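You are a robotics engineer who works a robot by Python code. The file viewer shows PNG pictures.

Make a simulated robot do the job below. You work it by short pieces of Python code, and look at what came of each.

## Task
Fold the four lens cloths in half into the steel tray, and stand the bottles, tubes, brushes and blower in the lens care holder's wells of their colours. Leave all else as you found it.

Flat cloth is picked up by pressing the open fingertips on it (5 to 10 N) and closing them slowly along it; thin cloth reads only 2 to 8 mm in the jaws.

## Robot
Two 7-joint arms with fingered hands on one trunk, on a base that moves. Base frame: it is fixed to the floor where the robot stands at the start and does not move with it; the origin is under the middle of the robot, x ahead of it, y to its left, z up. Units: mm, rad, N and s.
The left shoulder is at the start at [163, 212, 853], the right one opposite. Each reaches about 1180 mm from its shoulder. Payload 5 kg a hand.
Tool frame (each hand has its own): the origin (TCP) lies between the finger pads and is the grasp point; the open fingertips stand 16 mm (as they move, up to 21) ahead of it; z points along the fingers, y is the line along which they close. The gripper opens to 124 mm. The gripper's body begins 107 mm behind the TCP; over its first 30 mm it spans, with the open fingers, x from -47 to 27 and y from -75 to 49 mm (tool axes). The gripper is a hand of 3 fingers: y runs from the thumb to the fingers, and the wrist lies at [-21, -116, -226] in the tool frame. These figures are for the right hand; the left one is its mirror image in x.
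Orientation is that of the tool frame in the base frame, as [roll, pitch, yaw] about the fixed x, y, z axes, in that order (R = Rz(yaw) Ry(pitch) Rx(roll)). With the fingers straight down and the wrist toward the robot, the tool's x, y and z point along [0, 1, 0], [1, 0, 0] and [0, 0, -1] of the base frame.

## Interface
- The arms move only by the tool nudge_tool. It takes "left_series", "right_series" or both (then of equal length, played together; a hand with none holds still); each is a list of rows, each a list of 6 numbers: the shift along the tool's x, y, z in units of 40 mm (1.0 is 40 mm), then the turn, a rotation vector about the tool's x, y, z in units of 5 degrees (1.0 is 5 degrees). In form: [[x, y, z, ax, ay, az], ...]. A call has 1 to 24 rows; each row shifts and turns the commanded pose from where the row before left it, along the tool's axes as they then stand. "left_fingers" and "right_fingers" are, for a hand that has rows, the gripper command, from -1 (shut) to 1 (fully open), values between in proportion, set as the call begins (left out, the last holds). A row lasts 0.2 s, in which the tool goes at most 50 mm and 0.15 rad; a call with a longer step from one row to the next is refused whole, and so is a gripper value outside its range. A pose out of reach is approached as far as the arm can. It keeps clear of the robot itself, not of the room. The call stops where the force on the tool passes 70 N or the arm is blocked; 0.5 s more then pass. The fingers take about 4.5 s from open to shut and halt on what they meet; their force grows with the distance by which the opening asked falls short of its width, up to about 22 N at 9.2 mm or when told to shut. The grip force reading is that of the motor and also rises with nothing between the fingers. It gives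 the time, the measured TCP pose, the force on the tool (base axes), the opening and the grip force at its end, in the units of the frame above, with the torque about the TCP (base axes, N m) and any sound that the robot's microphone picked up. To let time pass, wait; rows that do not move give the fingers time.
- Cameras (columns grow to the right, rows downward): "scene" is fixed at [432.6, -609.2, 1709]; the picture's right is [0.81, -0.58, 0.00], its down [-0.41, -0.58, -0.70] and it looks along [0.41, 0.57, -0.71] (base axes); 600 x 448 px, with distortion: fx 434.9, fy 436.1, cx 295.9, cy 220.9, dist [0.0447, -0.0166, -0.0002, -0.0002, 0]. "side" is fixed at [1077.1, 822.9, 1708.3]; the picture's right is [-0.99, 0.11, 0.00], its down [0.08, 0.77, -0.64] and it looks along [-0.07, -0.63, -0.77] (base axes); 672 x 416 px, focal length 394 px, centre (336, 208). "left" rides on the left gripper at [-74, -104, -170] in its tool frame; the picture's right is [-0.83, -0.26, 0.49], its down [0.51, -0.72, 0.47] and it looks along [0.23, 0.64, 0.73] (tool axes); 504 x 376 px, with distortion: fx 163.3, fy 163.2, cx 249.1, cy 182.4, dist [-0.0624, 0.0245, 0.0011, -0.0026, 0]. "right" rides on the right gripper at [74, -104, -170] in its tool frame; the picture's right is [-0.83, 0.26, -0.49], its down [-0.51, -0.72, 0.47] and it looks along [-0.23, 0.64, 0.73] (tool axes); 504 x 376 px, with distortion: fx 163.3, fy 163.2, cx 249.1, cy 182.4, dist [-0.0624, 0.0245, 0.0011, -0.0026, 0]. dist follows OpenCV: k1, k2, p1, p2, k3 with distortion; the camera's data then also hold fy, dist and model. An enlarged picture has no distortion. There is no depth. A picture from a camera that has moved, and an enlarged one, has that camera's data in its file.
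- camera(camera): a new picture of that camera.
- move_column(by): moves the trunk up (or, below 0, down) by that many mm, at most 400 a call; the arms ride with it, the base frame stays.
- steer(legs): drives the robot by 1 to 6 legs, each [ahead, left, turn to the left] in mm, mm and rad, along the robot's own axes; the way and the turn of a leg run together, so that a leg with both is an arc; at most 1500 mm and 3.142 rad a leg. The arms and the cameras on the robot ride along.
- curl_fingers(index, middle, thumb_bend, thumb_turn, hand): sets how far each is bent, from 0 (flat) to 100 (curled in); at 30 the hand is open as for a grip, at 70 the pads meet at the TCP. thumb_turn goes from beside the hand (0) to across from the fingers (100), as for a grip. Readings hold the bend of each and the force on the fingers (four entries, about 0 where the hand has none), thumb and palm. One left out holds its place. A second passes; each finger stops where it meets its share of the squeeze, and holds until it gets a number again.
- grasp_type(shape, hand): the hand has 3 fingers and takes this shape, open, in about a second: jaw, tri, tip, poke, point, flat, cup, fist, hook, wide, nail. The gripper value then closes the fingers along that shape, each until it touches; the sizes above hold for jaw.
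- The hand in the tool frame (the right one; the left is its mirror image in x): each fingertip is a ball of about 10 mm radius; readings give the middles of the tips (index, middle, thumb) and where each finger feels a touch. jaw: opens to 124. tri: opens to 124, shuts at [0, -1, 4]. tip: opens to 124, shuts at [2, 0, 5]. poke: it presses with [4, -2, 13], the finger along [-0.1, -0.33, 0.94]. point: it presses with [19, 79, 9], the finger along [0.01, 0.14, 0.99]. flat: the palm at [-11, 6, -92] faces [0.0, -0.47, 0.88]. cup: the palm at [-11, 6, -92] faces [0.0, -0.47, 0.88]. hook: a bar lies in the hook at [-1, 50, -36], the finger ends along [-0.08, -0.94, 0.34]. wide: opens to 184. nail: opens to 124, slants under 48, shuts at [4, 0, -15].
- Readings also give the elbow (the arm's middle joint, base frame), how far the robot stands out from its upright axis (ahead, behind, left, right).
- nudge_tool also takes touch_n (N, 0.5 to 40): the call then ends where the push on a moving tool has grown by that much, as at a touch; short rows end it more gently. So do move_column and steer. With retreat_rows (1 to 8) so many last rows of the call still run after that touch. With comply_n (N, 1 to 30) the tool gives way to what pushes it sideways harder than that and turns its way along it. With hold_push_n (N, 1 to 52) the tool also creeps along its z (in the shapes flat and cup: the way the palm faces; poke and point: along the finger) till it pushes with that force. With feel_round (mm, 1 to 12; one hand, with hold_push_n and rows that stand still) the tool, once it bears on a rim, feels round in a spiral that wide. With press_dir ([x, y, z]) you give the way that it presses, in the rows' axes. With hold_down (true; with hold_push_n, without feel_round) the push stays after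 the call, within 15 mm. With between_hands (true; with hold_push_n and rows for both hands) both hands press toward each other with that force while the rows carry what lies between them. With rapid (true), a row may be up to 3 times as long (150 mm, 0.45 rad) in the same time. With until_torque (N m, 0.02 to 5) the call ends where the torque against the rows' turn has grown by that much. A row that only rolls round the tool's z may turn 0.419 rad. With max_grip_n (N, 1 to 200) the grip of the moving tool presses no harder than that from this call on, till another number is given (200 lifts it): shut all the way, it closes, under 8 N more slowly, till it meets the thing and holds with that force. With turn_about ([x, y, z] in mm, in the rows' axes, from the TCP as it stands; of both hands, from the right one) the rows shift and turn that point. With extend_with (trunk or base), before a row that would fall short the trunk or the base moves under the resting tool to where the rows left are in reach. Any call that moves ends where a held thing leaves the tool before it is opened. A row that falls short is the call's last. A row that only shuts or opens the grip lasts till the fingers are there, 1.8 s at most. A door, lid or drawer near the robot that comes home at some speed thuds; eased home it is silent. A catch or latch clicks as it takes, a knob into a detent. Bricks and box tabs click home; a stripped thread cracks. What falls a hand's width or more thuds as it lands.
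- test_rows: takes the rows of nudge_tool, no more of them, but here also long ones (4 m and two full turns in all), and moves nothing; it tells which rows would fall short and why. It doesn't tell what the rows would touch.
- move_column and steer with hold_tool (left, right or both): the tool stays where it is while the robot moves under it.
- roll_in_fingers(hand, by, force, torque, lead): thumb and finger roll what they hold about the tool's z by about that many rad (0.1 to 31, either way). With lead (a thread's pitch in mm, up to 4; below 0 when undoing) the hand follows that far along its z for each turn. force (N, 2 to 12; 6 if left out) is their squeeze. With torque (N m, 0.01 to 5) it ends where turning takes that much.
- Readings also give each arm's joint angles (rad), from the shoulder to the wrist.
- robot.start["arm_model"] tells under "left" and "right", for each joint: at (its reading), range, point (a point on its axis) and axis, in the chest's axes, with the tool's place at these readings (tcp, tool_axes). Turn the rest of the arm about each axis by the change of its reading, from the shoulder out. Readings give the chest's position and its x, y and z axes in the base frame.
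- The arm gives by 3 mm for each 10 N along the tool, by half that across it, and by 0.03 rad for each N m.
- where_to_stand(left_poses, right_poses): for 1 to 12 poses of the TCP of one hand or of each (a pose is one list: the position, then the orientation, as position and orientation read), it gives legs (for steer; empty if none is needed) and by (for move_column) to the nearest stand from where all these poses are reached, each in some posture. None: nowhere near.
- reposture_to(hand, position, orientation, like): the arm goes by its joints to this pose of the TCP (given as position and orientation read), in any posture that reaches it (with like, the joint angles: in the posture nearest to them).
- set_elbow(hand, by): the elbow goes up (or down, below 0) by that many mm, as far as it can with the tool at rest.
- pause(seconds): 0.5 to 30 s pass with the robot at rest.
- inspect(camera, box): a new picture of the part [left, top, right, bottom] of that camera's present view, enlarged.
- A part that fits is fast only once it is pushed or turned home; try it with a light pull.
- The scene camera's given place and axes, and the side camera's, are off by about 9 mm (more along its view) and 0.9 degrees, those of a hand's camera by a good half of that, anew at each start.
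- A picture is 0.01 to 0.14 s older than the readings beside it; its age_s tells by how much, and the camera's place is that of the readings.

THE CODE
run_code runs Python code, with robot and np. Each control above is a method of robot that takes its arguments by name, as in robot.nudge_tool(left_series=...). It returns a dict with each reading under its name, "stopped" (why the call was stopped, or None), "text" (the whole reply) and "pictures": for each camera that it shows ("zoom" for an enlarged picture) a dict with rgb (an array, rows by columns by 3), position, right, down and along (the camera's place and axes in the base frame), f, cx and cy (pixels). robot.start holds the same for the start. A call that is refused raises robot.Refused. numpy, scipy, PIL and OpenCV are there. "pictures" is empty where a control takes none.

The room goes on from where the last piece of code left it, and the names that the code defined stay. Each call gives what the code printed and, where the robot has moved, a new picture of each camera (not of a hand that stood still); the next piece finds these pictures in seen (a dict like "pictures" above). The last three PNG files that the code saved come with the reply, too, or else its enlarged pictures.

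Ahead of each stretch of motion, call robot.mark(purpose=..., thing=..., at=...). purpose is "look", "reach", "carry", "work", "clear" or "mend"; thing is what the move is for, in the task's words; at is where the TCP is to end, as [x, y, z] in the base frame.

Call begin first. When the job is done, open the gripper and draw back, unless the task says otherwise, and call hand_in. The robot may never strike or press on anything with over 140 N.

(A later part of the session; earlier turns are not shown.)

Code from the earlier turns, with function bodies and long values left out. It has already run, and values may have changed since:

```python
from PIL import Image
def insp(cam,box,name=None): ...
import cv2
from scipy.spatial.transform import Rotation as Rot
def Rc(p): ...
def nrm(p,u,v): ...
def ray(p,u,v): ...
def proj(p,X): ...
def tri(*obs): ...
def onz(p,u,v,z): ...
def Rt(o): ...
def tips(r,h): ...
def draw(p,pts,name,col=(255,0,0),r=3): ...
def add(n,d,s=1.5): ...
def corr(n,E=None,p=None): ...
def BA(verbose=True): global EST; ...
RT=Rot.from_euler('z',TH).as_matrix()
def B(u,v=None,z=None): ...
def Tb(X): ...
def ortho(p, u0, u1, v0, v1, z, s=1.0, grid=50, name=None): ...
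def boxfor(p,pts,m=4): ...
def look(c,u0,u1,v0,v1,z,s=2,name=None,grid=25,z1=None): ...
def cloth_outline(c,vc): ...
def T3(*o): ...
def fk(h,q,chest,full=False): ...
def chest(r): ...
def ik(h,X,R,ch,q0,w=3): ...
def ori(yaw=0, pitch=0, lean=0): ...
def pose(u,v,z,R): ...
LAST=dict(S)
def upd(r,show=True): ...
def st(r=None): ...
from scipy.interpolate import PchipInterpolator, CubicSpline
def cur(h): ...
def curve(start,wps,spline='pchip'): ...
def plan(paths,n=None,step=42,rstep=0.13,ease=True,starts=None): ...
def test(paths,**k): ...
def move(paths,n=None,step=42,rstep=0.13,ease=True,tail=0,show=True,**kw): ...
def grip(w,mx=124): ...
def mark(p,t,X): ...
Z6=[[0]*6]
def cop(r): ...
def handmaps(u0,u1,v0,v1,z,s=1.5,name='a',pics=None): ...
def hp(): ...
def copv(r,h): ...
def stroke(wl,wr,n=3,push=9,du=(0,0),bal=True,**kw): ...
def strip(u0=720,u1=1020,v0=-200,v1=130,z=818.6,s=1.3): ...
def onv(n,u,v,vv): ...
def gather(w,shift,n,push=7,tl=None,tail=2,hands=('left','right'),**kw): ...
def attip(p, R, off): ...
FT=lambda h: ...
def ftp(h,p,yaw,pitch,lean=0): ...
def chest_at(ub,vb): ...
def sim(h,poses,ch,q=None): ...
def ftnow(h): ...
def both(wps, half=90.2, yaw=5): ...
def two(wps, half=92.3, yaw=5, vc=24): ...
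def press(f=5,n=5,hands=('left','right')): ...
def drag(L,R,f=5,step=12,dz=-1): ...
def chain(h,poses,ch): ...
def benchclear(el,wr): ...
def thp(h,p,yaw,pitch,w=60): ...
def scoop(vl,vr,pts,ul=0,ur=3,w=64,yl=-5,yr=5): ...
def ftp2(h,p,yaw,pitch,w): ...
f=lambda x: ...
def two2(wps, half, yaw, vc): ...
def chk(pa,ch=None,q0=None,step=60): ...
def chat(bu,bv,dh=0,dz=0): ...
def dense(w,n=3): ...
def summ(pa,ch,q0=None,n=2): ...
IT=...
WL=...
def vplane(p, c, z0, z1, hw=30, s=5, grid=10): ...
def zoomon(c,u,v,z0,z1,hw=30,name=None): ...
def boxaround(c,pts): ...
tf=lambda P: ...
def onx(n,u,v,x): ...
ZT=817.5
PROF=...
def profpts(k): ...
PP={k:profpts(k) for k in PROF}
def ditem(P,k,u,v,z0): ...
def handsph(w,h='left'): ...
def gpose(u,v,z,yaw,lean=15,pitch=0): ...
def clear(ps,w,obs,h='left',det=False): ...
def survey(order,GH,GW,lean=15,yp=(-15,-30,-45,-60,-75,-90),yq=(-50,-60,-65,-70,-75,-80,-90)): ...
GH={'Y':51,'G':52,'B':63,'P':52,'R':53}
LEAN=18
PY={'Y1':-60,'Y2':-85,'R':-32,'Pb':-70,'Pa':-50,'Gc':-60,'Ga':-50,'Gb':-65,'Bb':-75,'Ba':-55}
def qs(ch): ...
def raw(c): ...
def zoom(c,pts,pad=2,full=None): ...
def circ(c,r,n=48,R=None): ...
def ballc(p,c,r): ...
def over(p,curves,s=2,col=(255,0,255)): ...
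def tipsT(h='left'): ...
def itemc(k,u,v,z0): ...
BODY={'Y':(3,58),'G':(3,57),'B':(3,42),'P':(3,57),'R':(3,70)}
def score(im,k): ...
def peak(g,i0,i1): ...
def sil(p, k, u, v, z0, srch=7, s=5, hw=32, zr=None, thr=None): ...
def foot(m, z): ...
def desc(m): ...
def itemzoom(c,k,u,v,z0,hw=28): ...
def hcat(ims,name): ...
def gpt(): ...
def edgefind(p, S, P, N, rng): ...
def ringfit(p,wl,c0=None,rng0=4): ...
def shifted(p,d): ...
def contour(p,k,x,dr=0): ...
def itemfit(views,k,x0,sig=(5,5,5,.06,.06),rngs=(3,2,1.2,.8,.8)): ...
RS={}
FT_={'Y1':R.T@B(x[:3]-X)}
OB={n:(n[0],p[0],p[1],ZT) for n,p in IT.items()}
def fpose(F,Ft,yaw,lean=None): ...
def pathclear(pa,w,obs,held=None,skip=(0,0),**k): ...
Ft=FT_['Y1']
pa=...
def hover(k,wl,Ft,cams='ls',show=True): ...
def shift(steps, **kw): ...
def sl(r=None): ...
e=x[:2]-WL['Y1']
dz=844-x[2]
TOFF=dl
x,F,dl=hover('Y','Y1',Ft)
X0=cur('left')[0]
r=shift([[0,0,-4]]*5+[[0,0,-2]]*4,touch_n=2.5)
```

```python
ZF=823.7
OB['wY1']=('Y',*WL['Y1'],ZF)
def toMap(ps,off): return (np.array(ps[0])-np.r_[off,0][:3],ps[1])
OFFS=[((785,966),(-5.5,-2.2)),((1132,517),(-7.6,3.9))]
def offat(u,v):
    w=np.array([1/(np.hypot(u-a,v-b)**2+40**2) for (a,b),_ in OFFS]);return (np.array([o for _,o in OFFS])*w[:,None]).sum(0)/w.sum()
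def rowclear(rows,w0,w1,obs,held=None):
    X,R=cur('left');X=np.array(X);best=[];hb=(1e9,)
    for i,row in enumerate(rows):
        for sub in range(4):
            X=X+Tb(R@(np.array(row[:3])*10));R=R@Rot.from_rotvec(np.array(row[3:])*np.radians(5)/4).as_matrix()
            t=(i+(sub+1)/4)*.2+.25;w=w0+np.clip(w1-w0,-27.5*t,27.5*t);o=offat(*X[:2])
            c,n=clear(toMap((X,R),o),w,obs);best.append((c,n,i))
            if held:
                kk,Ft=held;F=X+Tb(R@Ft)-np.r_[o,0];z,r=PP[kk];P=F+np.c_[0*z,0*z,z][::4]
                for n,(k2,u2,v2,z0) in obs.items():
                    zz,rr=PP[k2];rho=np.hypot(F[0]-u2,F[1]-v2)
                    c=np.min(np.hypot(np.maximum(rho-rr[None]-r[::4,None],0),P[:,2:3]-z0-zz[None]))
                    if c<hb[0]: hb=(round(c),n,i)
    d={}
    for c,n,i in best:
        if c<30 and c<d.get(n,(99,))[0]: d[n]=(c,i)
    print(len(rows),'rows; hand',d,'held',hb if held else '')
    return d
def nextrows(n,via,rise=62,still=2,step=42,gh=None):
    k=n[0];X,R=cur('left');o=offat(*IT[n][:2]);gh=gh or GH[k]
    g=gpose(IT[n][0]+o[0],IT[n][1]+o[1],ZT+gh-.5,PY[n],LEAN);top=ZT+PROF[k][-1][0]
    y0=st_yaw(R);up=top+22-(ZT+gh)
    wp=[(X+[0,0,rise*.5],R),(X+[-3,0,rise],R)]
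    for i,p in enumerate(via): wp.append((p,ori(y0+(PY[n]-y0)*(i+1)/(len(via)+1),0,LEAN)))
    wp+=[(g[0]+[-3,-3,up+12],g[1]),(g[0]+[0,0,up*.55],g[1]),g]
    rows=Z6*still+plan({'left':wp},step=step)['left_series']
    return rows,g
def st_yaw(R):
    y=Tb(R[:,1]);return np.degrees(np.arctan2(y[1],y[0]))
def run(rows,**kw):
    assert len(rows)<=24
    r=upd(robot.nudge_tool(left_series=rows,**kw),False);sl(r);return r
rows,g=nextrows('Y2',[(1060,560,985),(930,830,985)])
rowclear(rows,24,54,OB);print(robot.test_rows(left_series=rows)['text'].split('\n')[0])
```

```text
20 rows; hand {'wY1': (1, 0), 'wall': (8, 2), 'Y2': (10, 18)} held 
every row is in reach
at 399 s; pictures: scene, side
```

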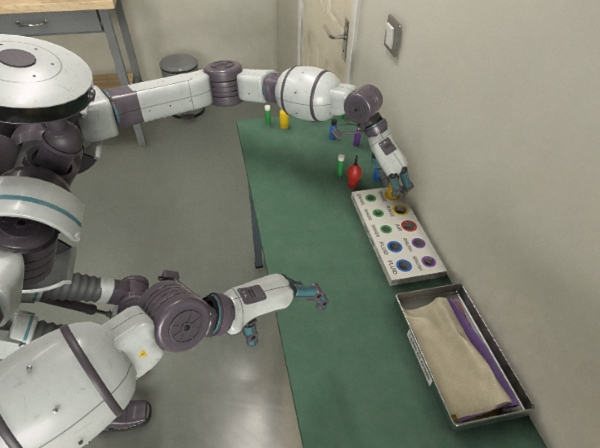

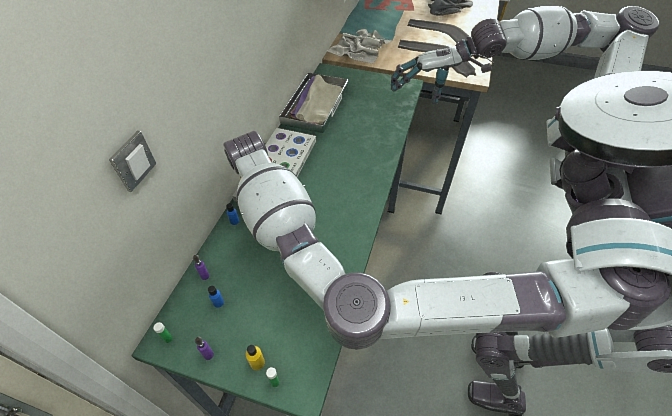

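```python
def plan2(wp,vmax=48,a0=9,a1=6,ac=14,h='left'):
    X,rv,R0_=curve(cur(h),wp)
    seg=np.maximum(np.linalg.norm(np.diff(X,axis=0),axis=1),np.linalg.norm(np.diff(rv,axis=0),axis=1)*330)+1e-3
    s=np.r_[0,np.cumsum(seg)];f=PchipInterpolator(s,np.c_[X,rv]);ss=np.linspace(0,s[-1],600);Y=f(ss)
    ds=np.maximum(np.linalg.norm(np.diff(Y[:,:3],axis=0),axis=1),np.linalg.norm(np.diff(Y[:,3:],axis=0),axis=1)*330)+1e-9
    L=np.r_[0,np.cumsum(ds)];Lm=(L[1:]+L[:-1])/2
    v=np.minimum(vmax,np.minimum(np.sqrt(2*a0*Lm+25),np.sqrt(2*a1*(L[-1]-Lm)+6)))
    T=np.r_[0,np.cumsum(ds/v)];N=int(np.ceil(T[-1]));Y=f(np.interp(np.linspace(0,T[-1],N+1),T,ss))
    R=[Rot.from_rotvec(y[3:]).as_matrix()@R0_ for y in Y]
    return [np.r_[R[i].T@B(Y[i+1,:3]-Y[i,:3])/40,Rot.from_matrix(R[i].T@R[i+1]).as_rotvec()/np.radians(5)].tolist() for i in range(N)]
def nextrows(n,via,rise=62,still=2,gh=None,**kw):
    k=n[0];X,R=cur('left');o=offat(*IT[n][:2]);gh=gh or GH[k]
    g=gpose(IT[n][0]+o[0],IT[n][1]+o[1],ZT+gh-.5,PY[n],LEAN);top=ZT+PROF[k][-1][0]
    y0=st_yaw(R);up=top+24-(ZT+gh)
    wp=[(X+[0,0,rise*.5],R),(X+[-3,0,rise],R)]
    for i,p in enumerate(via): wp.append((p,ori(y0+(PY[n]-y0)*(i+1)/(len(via)+1),0,LEAN)))
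    d=np.array(via[-1][:2])-g[0][:2];d=d/np.linalg.norm(d)
    wp+=[(g[0]+np.r_[d*6,up+10],g[1]),(g[0]+[0,0,up*.6],g[1]),g]
    return Z6*still+plan2(wp,**kw),g
rows,g=nextrows('Y2',[(1070,590,975),(950,830,978)])
print(np.round([np.linalg.norm(r[:3])*40 for r in rows]))
d=rowclear(rows,24,54,OB)
def pick_meas(n,zr=None):
    k=n[0];u,v=IT[n][:2];gp=gpt();p=itemzoom('l',k,gp[0],gp[1],ZT)
    m=sil(p,k,gp[0],gp[1],ZT,zr=zr or (3,min(40,BODY[k][1])));f0=foot(m,ZT)
    x,ims,info=itemfit([p],k,[f0[0],f0[1],ZT,0,0],sig=(5,5,.01,.01,.01),rngs=(2,1.2,.8))
    print(n,'foot-map',np.round(x[:2]-[u,v],2),'foot-grip',np.round(x[:2]-gp[:2],2),'sil',np.round(f0-gp[:2],2),'dr %.2f'%x[5],info,'grip z %.1f'%(gp[2]-ZT))
    ps=zoom('s',[(u+a,v+b,z) for a in(-35,35) for b in(-45,45) for z in(815,910)])
    hcat([cv2.resize(i,None,fx=.75,fy=.75,interpolation=cv2.INTER_AREA) for i in(ims[0][0],over(ps,[]))],'a')
    return x
if len(rows)<=24:
    mark('clear','yellow bottle',cur('left')[0]+[0,0,60]);mark('reach','second yellow bottle',g[0])
    r=run(rows,left_fingers=grip(55))
    x=pick_meas('Y2')
```

```text
[ 0.  0.  9. 18. 26. 32. 43. 46. 47. 47. 47. 47. 47. 47. 45. 39. 33. 27. 22. 17. 11.  5.]
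22 rows; hand {'wY1': (1, 0), 'wall': (8, 3), 'R': (27, 8), 'Y2': (9, 20)} held 
L [881.9 969.7 871.2] w 53.0 F [-0.9 -0.5  0.2] ff [0.0, 0.0, 0.0, 0.1, 0.1, 0.0] | stopped: None []
Y2 foot-map [-5.5 -0.6] foot-grip [-1.1  0.7] sil [-5.5  3.3] dr 0.27 ['97/0.04'] grip z 50.7
at 405 s; pictures: scene, left, side, a.png
```

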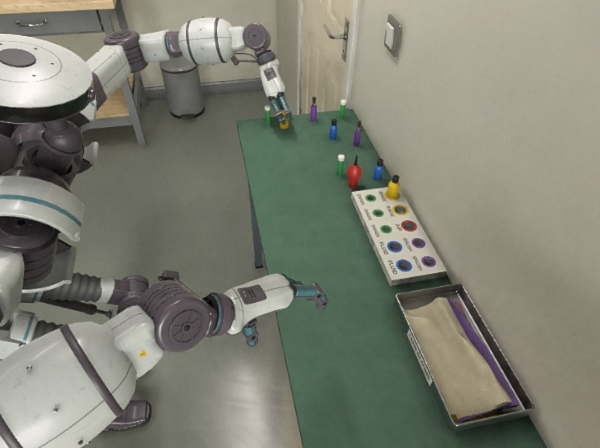

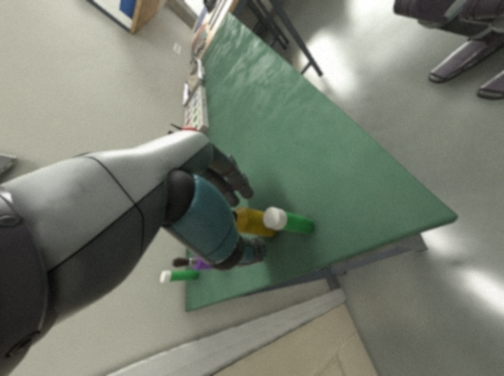

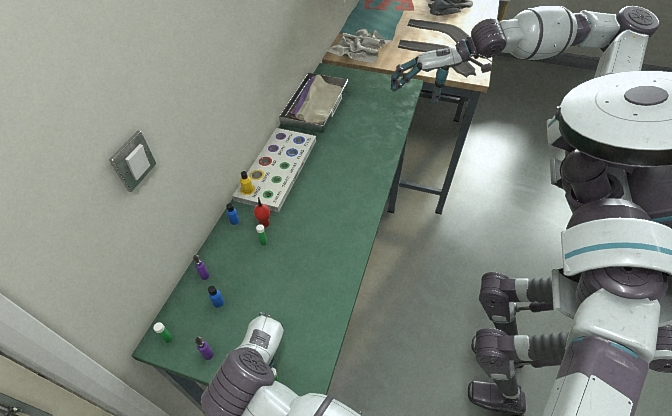

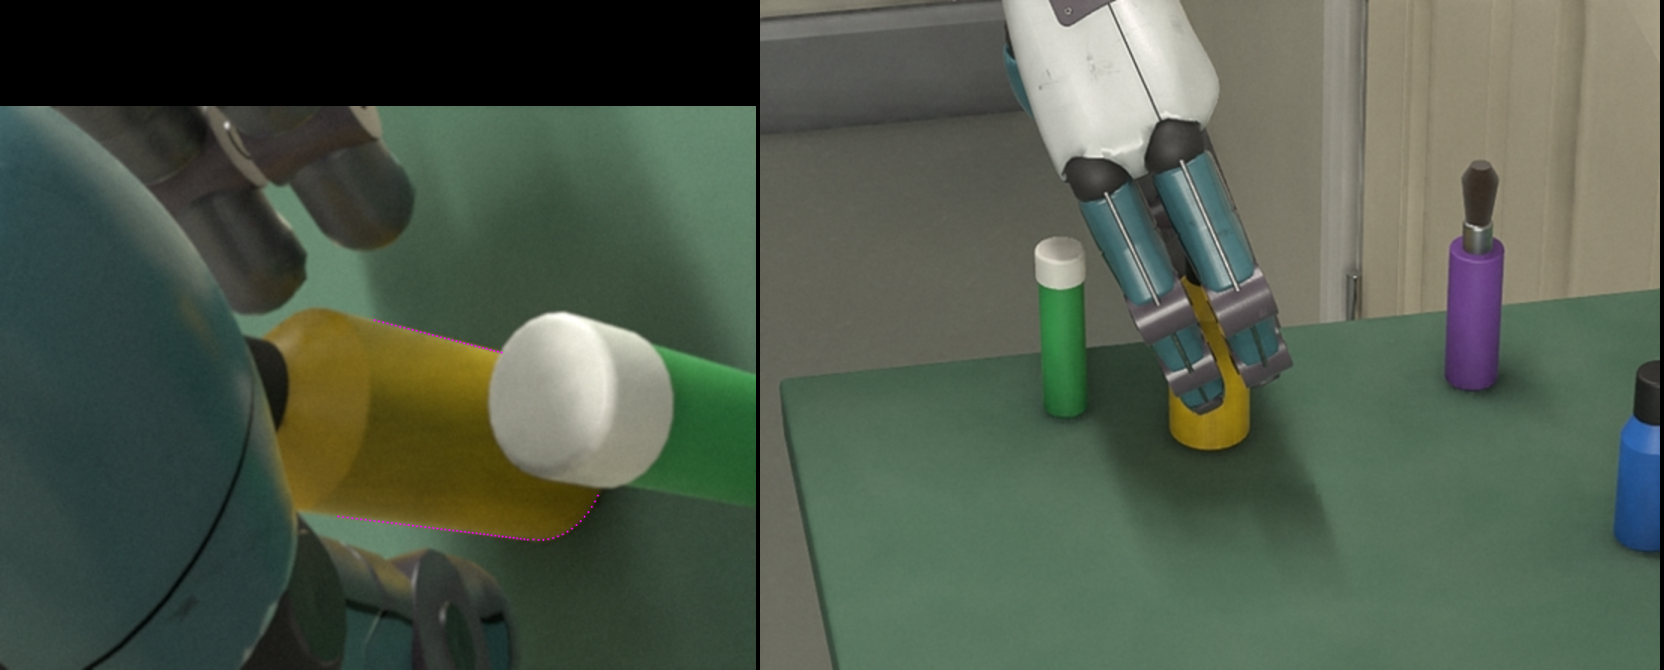

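```python
def closeon(n,x,corr_=None):
    k=n[0];c=np.zeros(3)
    if corr_ is not None: c[:2]=corr_
    r=shift([c]+[[0,0,0]]*5,left_fingers=-1,max_grip_n=12);sl(r);print(LAST.get('left_touch'))
    X,R=cur('left');p=itemzoom('l',k,x[0],x[1],ZT)
    y,ims,info=itemfit([p],k,[x[0],x[1],ZT,0,0],sig=(2,2,.01,.01,.03),rngs=(2,1.2,.8))
    print('after closing: foot moved',np.round(y[:2]-x[:2],2),'tilt',np.round(np.degrees(y[3:5]),1),info)
    FT_[n]=R.T@B(y[:3]-X);print('Ft',np.round(FT_[n],1));return FT_[n]
PO_=np.array([-7.5,3.8]);ZO=1.85
def carryrows(n,wl,via,yaw=-72,lift=30,zh=846,app=(-20,-2,32),**kw):
    Ft=FT_[n];X,R=cur('left');F0=X+Tb(R@Ft);W=np.array(WL[wl])+PO_;y0=st_yaw(R)
    wp=[fpose(F0+[0,0,lift],Ft,y0)]
    for i,p in enumerate(via): wp.append(fpose(p,Ft,y0+(yaw-y0)*(i+1)/len(via)))
    wp+=[fpose((W[0]+app[0],W[1]+app[1],zh-ZO+app[2]),Ft,yaw),fpose((W[0]-1,W[1],zh-ZO+10),Ft,yaw),fpose((W[0],W[1],zh-ZO),Ft,yaw)]
    return plan2(wp,**kw),wp[-1]
OFFS.append(((892,971),(-5.5,-.6)))
Ft=closeon('Y2',x);OB.pop('Y2')
rows,g=carryrows('Y2','Y2',[(915,810,895),(985,520,900)],yaw=-71,vmax=44)
d=rowclear(rows,24,24,OB,('Y',Ft))
```

```text
L [881.7 969.4 870.9] w 21.3 F [-1.4 -0.8  0.7] ff [4.1, 4.7, 0.0, 0.1, 8.4, 0.0] | stopped: None []
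[[-5.4, 11.4, 6.7], [14.3, 15.3, 4.3], [1.6, -15.0, 5.2]]
after closing: foot moved [0.6 0. ] tilt [ 3.  -0.5] ['50/0.08']
Ft [-10.9  -0.3  52.6]
21 rows; hand {'Ga': (17, 0), 'wall': (9, 19)} held (32, 'wY1', 18)
at 408 s; pictures: scene, left, side, 642_zoom.png
```

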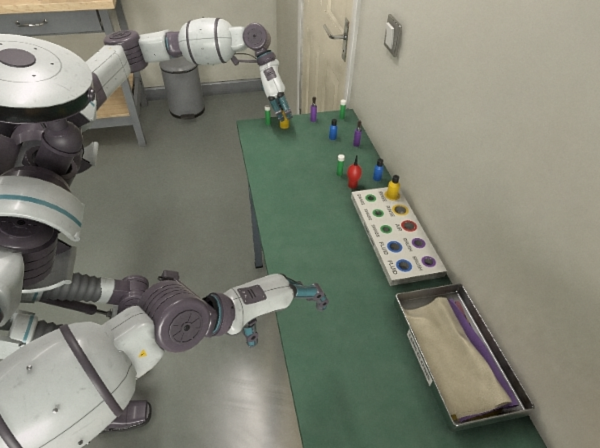

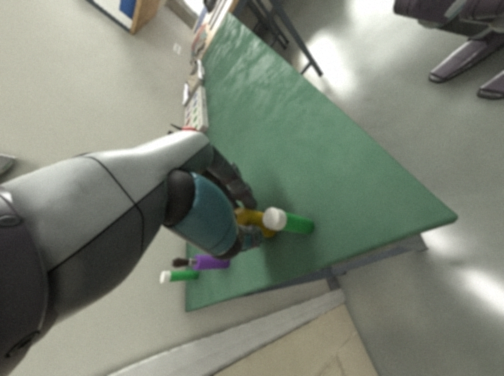

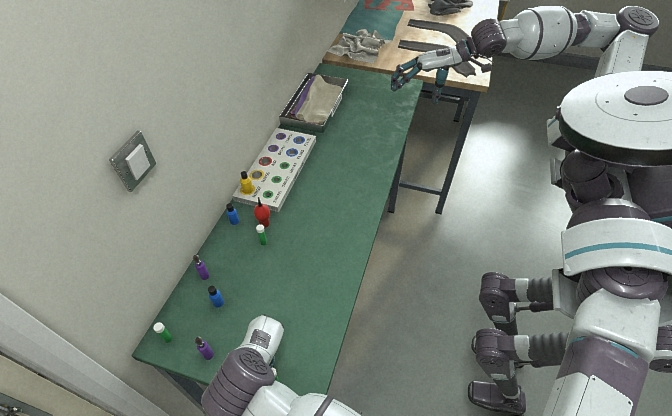

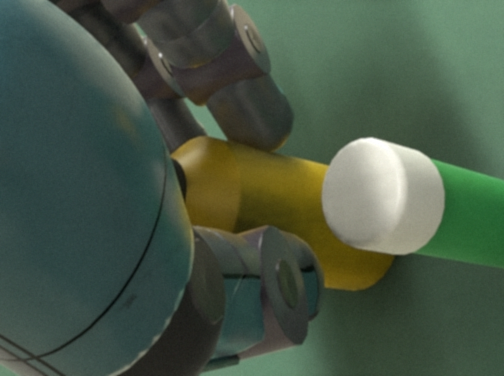

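```python
rows,g=carryrows('Y2','Y2',[(915,810,895),(985,520,900)],yaw=-72,vmax=44,zh=848)
mark('carry','second yellow bottle',g[0]-[0,0,24])
r=run(rows)
x,F,dl=hover('Y','Y2',Ft)
```

```text
L [1121.   453.7  899.5] w 22.2 F [-1.1 -0.5 -0.4] ff [5.1, 7.1, 0.0, 0.0, 11.3, 0.1] | stopped: None []
l ring [-7.4  5.3] r 23.03 n 67 sd 0.06
s ring [-0.   0.5] r 23.09 n 68 sd 0.08
foot-well [ 1.7 -0. ] z 847.6 tilt deg [-0.2 -0.1] dr [ 0. -0.] ['72/0.10', '87/0.11'] | predicted [ 1.7 -1.7] 846.1
at 413 s; pictures: scene, left, side, a.png
```

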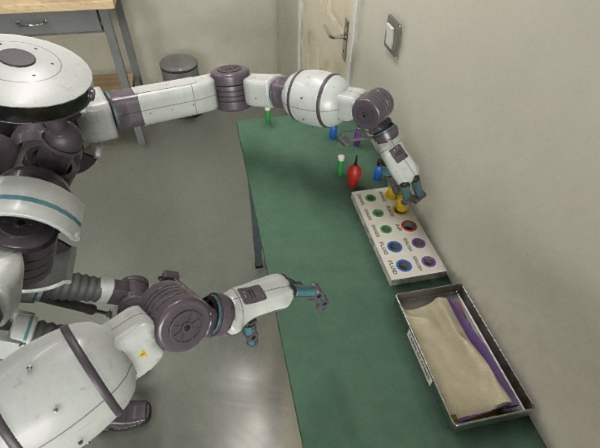

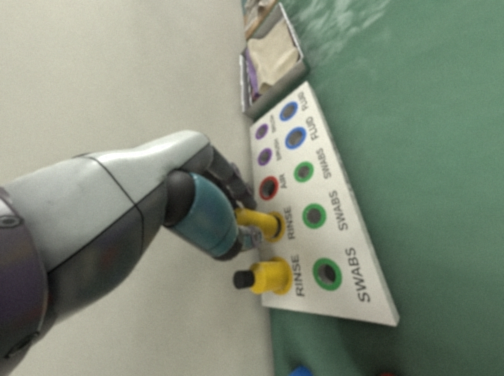

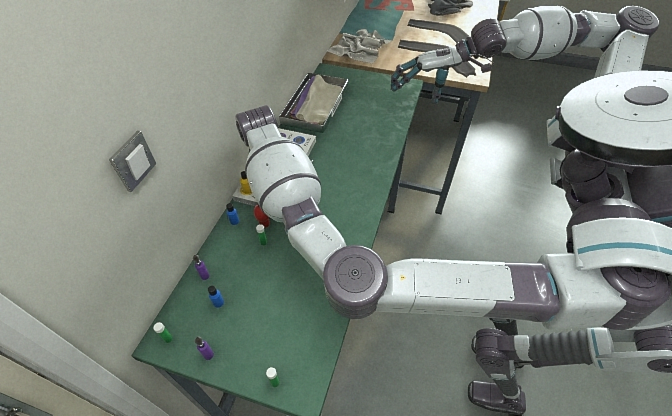

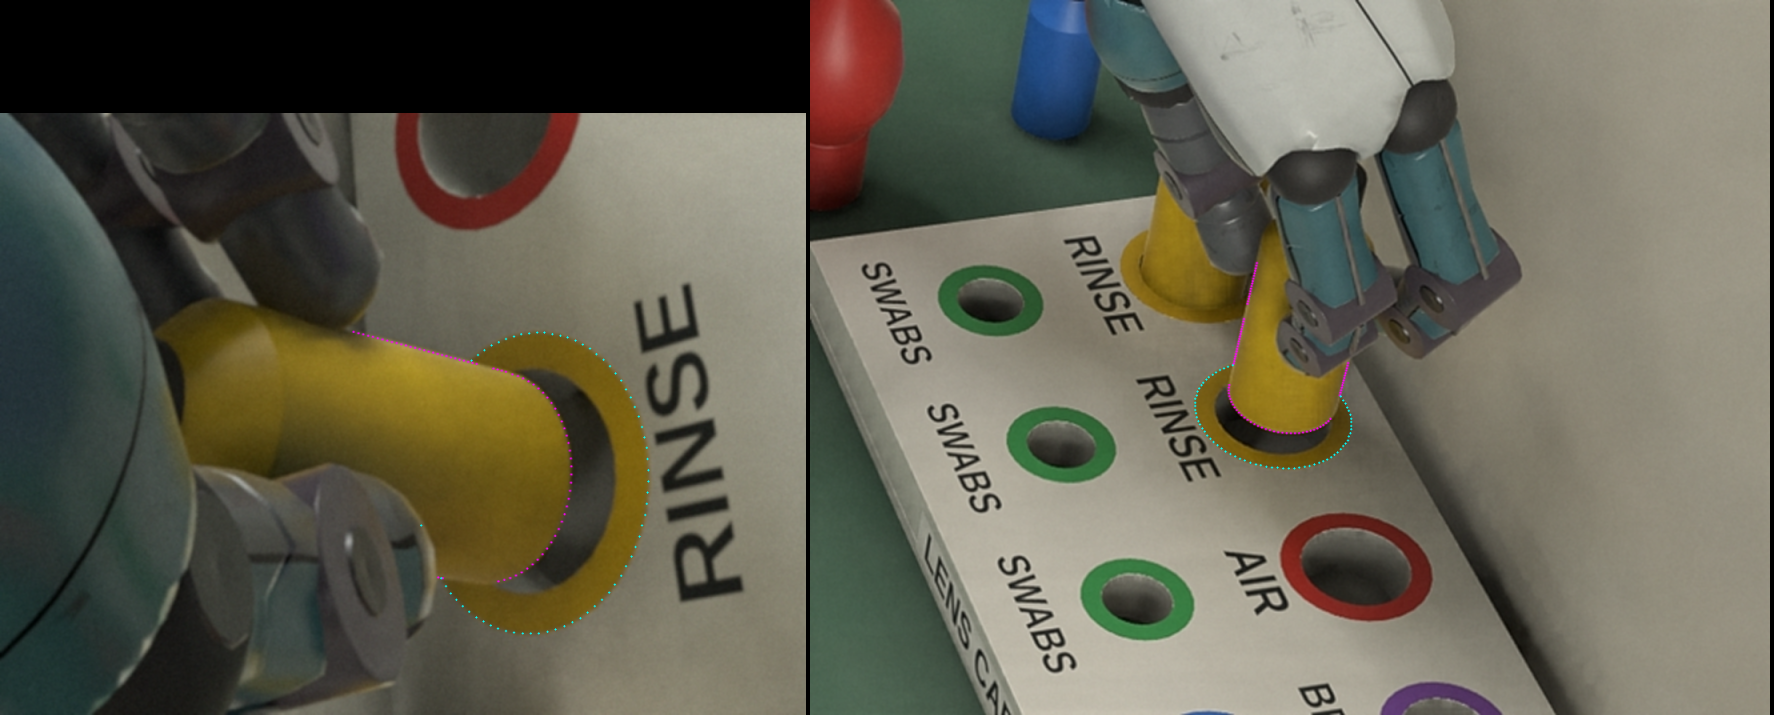

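```python
def insert(x,wl,extra=2.0,tn=2.5):
    e=x[:2]-WL[wl];X0=cur('left')[0];above=x[2]-841
    d1=max(min(above-2.5,5),0.5);steps=[[-e[0],-e[1],-d1]];rest=x[2]-d1-ZF+extra
    steps.append([0,0,-2.5]);rest-=2.5;n=int(np.ceil((rest-4)/4.6));steps+=[[0,0,-(rest-4)/n]]*n+[[0,0,-2]]*2
    r=shift(steps,touch_n=tn);sl(r);d=cur('left')[0]-X0;print('moved',np.round(d,2),'wanted',np.round(-e,2),'foot z %.1f'%(x[2]+d[2]))
    return x[2]+d[2]
zf=insert(x,'Y2')
Image.fromarray(zoom('s',[(1132+a,452+b,z) for a in(-40,40) for b in(-40,40) for z in(838,930)])['rgb']).save('a.png')
OB['wY2']=('Y',*WL['Y2'],ZF);OFFS.append(((1132,452),(-7.4,5)))
rows,g=nextrows('R',[(1085,530,972)],rise=64)
print(np.round([np.linalg.norm(r[:3])*40 for r in rows]))
d=rowclear(rows,23,66,OB)
```

```text
L [1119.4  454.3  875.4] w 21.9 F [-0.8 -0.6  0.6] ff [4.7, 7.2, 0.1, 0.0, 10.9, 0.0] | stopped: stopped in row 8 (left hand): the force on the tool changed by as much as was asked; the commanded pose now lies on the row's line, as far along as the tool got []
moved [ -1.6   0.6 -24.1] wanted [-1.7  0. ] foot z 823.5
[ 0.  0. 10. 19. 27. 32. 34. 34. 34. 31. 27. 29. 23. 17. 11.  6.]
16 rows; hand {'wY2': (1, 0), 'wall': (9, 3), 'R': (7, 15)} held
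at 415 s; pictures: scene, left, side, a.png
```

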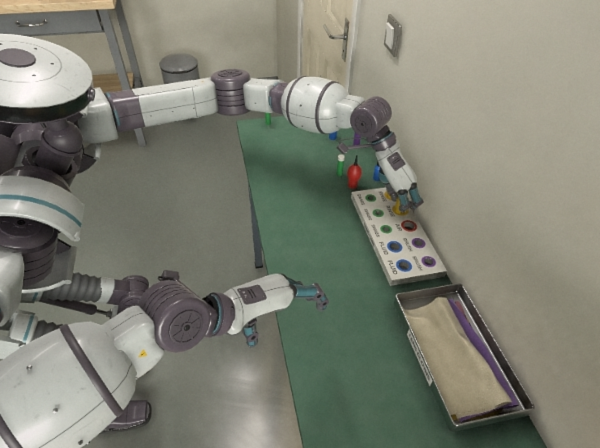

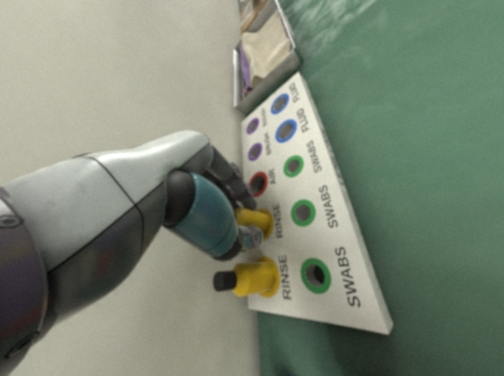

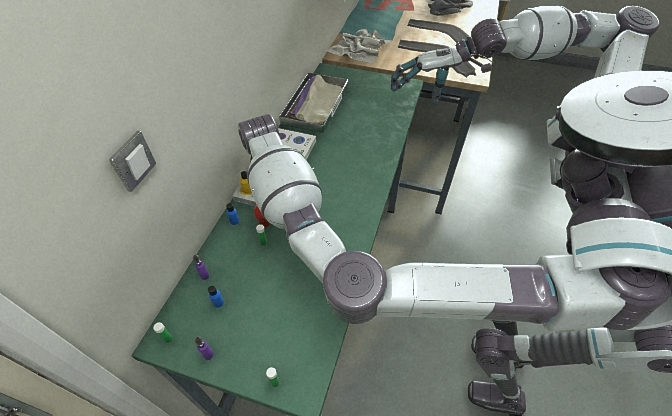

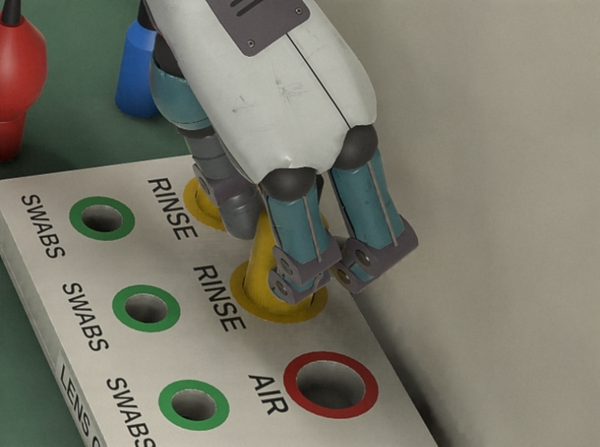

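```python
def rowclear(rows,w0,w1,obs,held=None):
    X,R=cur('left');X=np.array(X);d={};hb=(1e9,)
    for i,row in enumerate(rows):
        for sub in range(4):
            X=X+Tb(R@(np.array(row[:3])*10));R=R@Rot.from_rotvec(np.array(row[3:])*np.radians(5)/4).as_matrix()
            t=(i+(sub+1)/4)*.2+.2;w=w0+np.clip(w1-w0,-27.5*t,27.5*t);o=offat(*X[:2])
            for n,c in clear(toMap((X,R),o),w,obs,det=True).items():
                if c<25 and c<d.get(n,(99,))[0]: d[n]=(round(c),i)
            if held:
                kk,Ft=held;F=X+Tb(R@Ft)-np.r_[o,0];z,r=PP[kk];P=F+np.c_[0*z,0*z,z][::4]
                for n,(k2,u2,v2,z0) in obs.items():
                    zz,rr=PP[k2];rho=np.hypot(F[0]-u2,F[1]-v2)
                    c=np.min(np.hypot(np.maximum(rho-rr[None]-r[::4,None],0),P[:,2:3]-z0-zz[None]))
                    if c<hb[0]: hb=(round(c),n,i)
    print(len(rows),'rows; hand',d,'held',hb if held else '')
    return d
rows,g=nextrows('R',[(1085,525,975)],rise=66,still=1)
d=rowclear(rows,23,68,OB);print(robot.test_rows(left_series=rows)['text'].split('\n')[0])
rows,g=nextrows('R',[(1085,525,975)],rise=66,still=2)
d=rowclear(rows,23,68,OB)
```

```text
16 rows; hand {'wall': (10, 3), 'holder': (17, 0), 'wY1': (12, 0), 'wY2': (0, 0), 'R': (8, 15)} held 
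every row is in reach
17 rows; hand {'wall': (9, 3), 'holder': (17, 0), 'wY1': (11, 3), 'wY2': (0, 0), 'R': (8, 16)} held
at 415 s; pictures: scene, side
```

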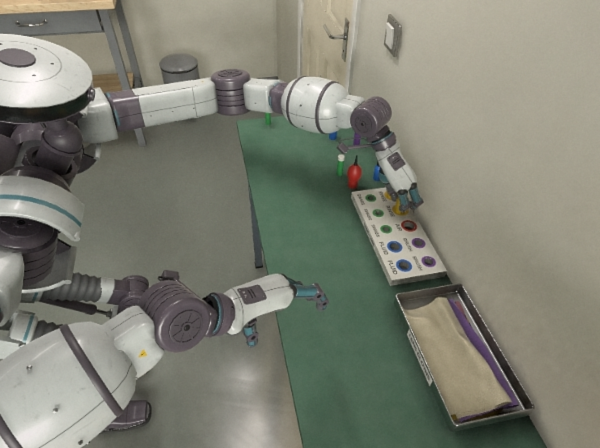

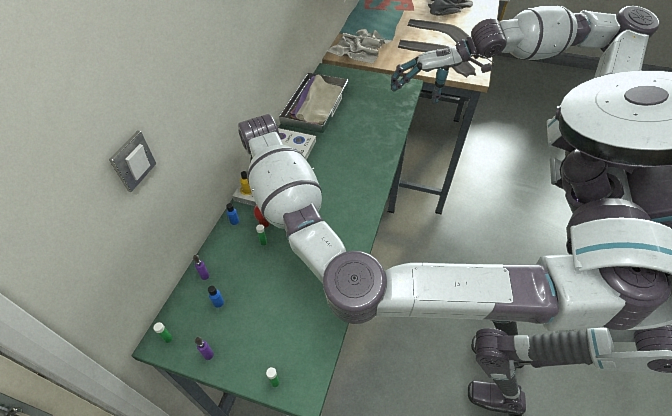

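```python
mark('reach','blower',g[0])
r=run(rows,left_fingers=grip(72))
def pick_meas(n,zr=None):
    k=n[0];u,v=IT[n][:2];gp=gpt();p=itemzoom('l',k,gp[0],gp[1],ZT)
    x,ims,info=itemfit([p],k,[gp[0],gp[1],ZT,0,0],sig=(8,8,.01,.01,.01),rngs=(5,3,2,1.2,.8))
    print(n,'foot-map',np.round(x[:2]-[u,v],2),'foot-grip',np.round(x[:2]-gp[:2],2),'dr %.2f'%x[5],info,'grip z %.1f'%(gp[2]-ZT))
    ps=zoom('s',[(u+a,v+b,z) for a in(-35,35) for b in(-45,45) for z in(815,910)])
    hcat([cv2.resize(i,None,fx=.75,fy=.75,interpolation=cv2.INTER_AREA) for i in(ims[0][0],over(ps,[]))],'a')
    return x
x=pick_meas('R')
```

```text
L [1029.5  606.1  872.1] w 70.5 F [-1.1 -0.3  0.4] ff [0.1, 0.0, 0.0, 0.0, 0.0, 0.1] | stopped: None []
R foot-map [-7.4  2.1] foot-grip [-1.3 -2.4] dr 0.14 ['79/0.04'] grip z 51.6
at 420 s; pictures: scene, left, side, a.png
```

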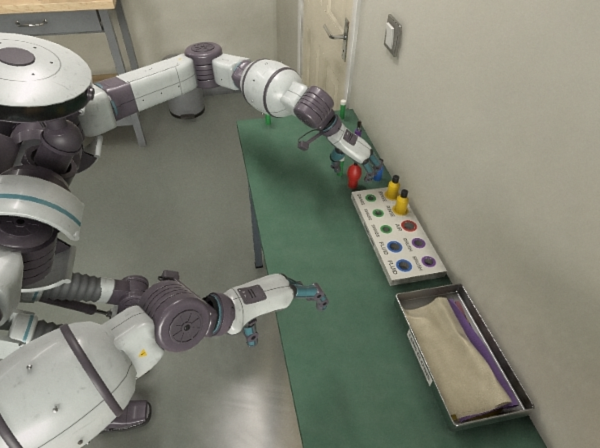

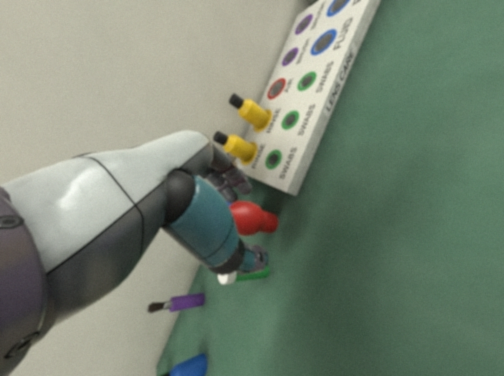

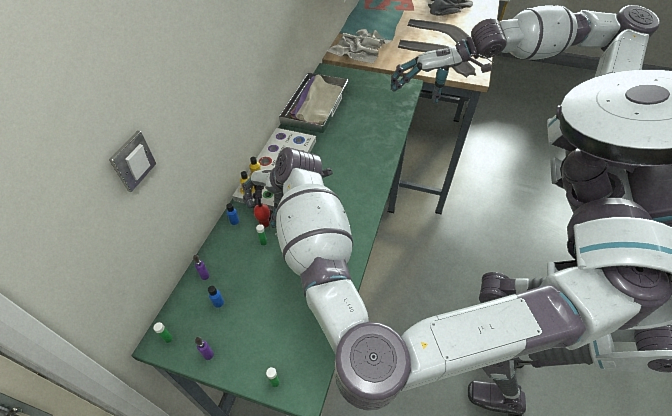

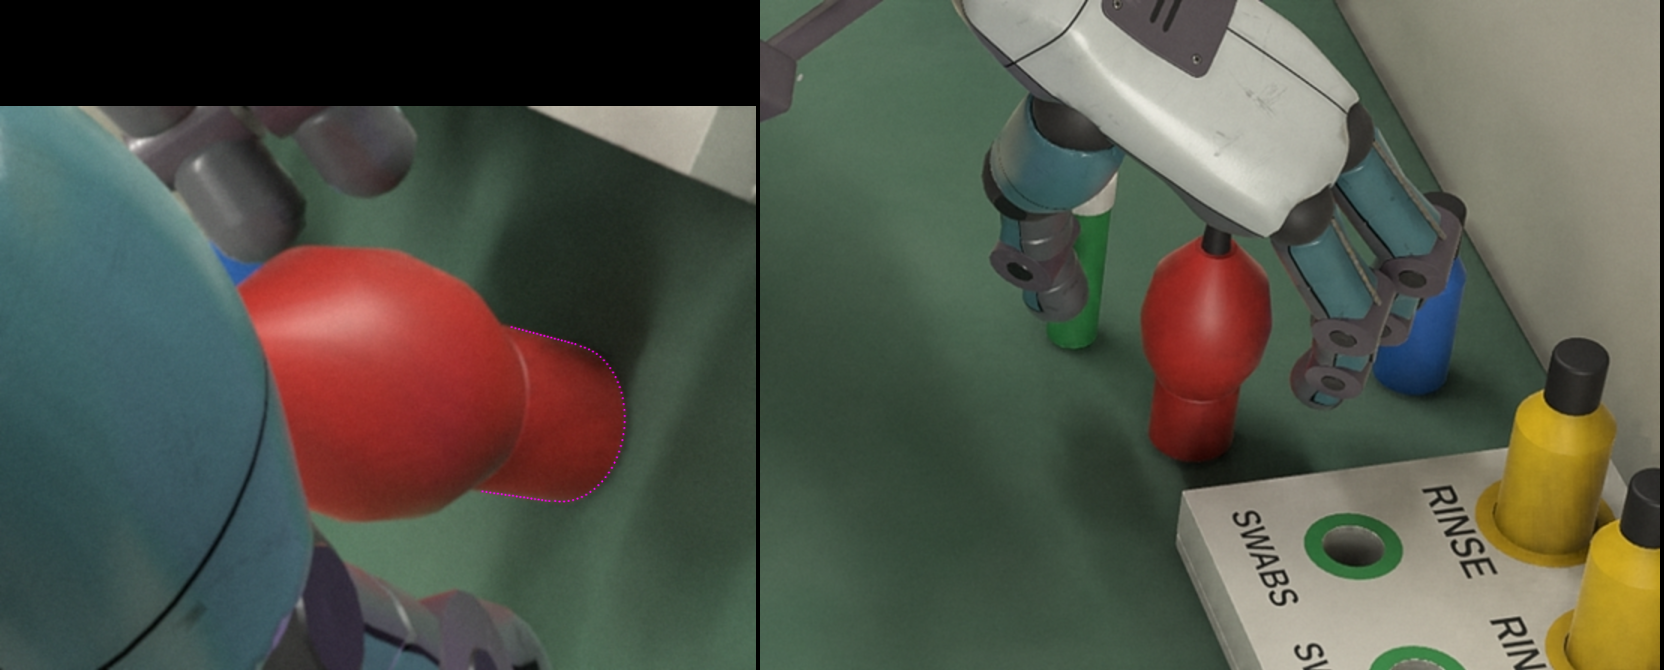

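```python
OFFS.append(((1040,606),(-7.2,2.3)))
def closeon(n,x,corr_=None,nrow=5):
    k=n[0];c=np.zeros(3)
    if corr_ is not None: c[:2]=corr_
    r=shift([c]+[[0,0,0]]*nrow,left_fingers=-1,max_grip_n=12);sl(r);print(LAST.get('left_touch'))
    X,R=cur('left');p=itemzoom('l',k,x[0],x[1],ZT)
    y,ims,info=itemfit([p],k,[x[0],x[1],ZT,0,0],sig=(2,2,.01,.01,.01),rngs=(2,1.2,.8))
    print('after closing: foot moved',np.round(y[:2]-x[:2],2),'tilt',np.round(np.degrees(y[3:5]),1),info)
    ps=zoom('s',[(x[0]+a,x[1]+b,z) for a in(-35,35) for b in(-45,45) for z in(815,910)])
    hcat([cv2.resize(i,None,fx=.6,fy=.6,interpolation=cv2.INTER_AREA) for i in(ims[0][0],over(ps,[]))],'b')
    FT_[n]=R.T@B(y[:3]-X);print('Ft',np.round(FT_[n],1));return FT_[n]
Ft=closeon('R',x,(-.7,-1.3),6);OB.pop('R')
PO_=np.array([-7.6,5.2]);ZO=1.6
rows,g=carryrows('R','R',[(1035,545,872),(1055,425,880)],yaw=-70,lift=32,vmax=40,zh=847,app=(-22,0,28))
d=rowclear(rows,38,38,OB,('R',Ft))
```

```text
L [1028.   604.   872.3] w 37.6 F [-1.1 -0.2 -0.1] ff [0.9, 0.4, 0.0, 0.1, 1.3, 0.1] | stopped: None []
[[-5.3, 16.2, 5.7], [13.5, 19.4, 4.9], [1.3, -22.8, 4.7]]
after closing: foot moved [0.6 0.3] tilt [-4.   3.9] ['79/0.04']
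Ft [-11.1   1.6  54. ]
14 rows; hand {'wall': (18, 12), 'wY2': (19, 13)} held (28, 'wY2', 13)
at 422 s; pictures: scene, left, side, b.png
```

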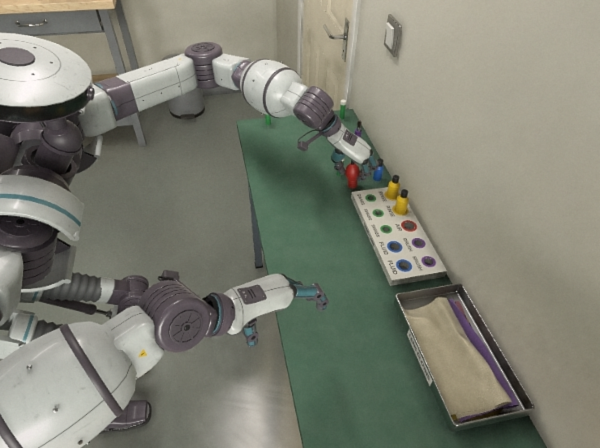

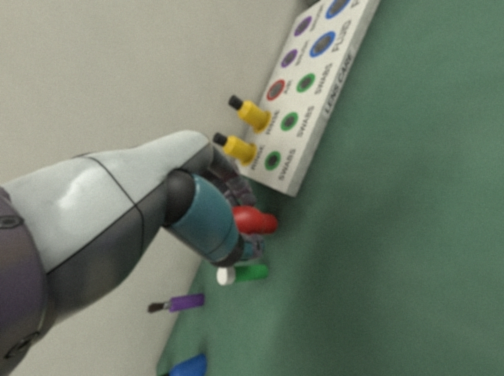

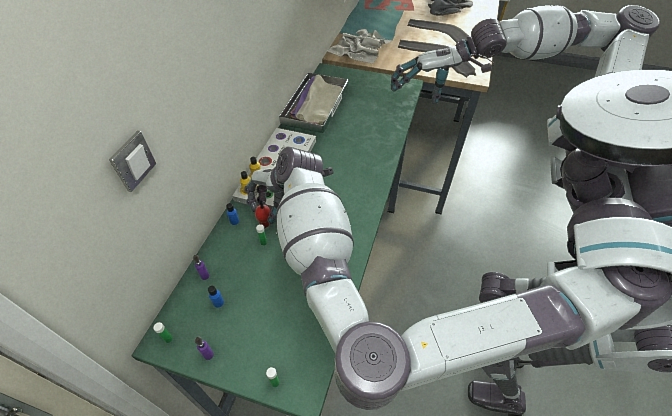

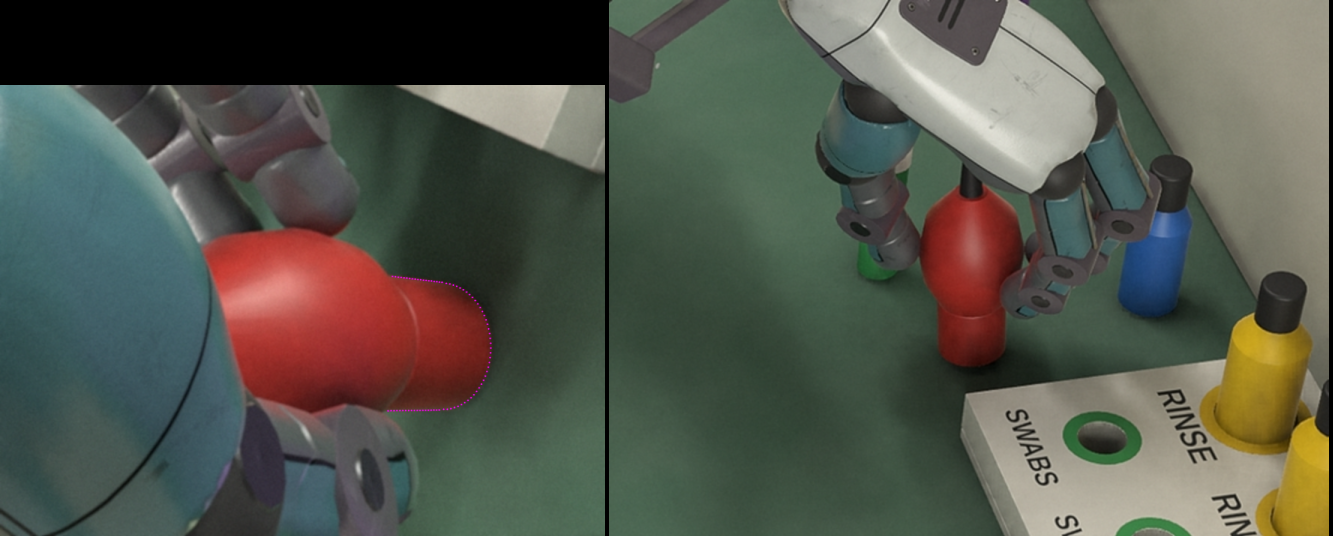

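```python
r=upd(robot.pause(seconds=.5),False);sl(r);print(LAST['left_grasp_force'],LAST['left_fingertips'],LAST.get('left_touch'))
def tiltmeas(n,x):
    k=n[0];X,R=cur('left');o=x[:2]-np.array(IT[n][:2])
    views=[itemzoom('l',k,x[0],x[1],ZT),shifted(itemzoom('s',k,*IT[n][:2],ZT),o)]
    y,ims,info=itemfit(views,k,[x[0],x[1],ZT,0,0],sig=(2,2,2,.1,.1),rngs=(3,2,1.2,.8,.8))
    print('foot',np.round(y[:3]-[x[0],x[1],ZT],2),'tilt',np.round(np.degrees(y[3:5]),2),info)
    hcat([cv2.resize(i[0],None,fx=.7,fy=.7,interpolation=cv2.INTER_AREA) for i in ims],'b')
    return y
y=tiltmeas('R',x)
m=sil(itemzoom('s','R',*IT['R'][:2],ZT),'R',*IT['R'][:2],ZT,srch=8);print(desc(m),m['rt'])
```

```text
L [1028.   604.1  872. ] w 37.2 F [-1.3 -0.1 -0.2] ff [3.1, 3.7, 0.0, 0.0, 6.8, 0.1] | stopped: None []
9.6 [[-9.4, 24.1, 4.1], [15.8, 27.4, 5.2], [-1.0, -29.8, 3.1]] [[-4.3, 17.6, 5.7], [13.6, 20.1, 5.2], [1.3, -21.8, 4.7]]
foot [-0.2 -0.9  1.8] tilt [-3.9  4. ] ['76/0.13', '79/0.12']
x -0.10 tilt -4.10 deg n 41 span (np.float64(3.0), np.float64(69.0)) dr 0.16 zb 807.4 [ 0.9 -0.4  0. ]
at 423 s; pictures: scene, side, b.png
```

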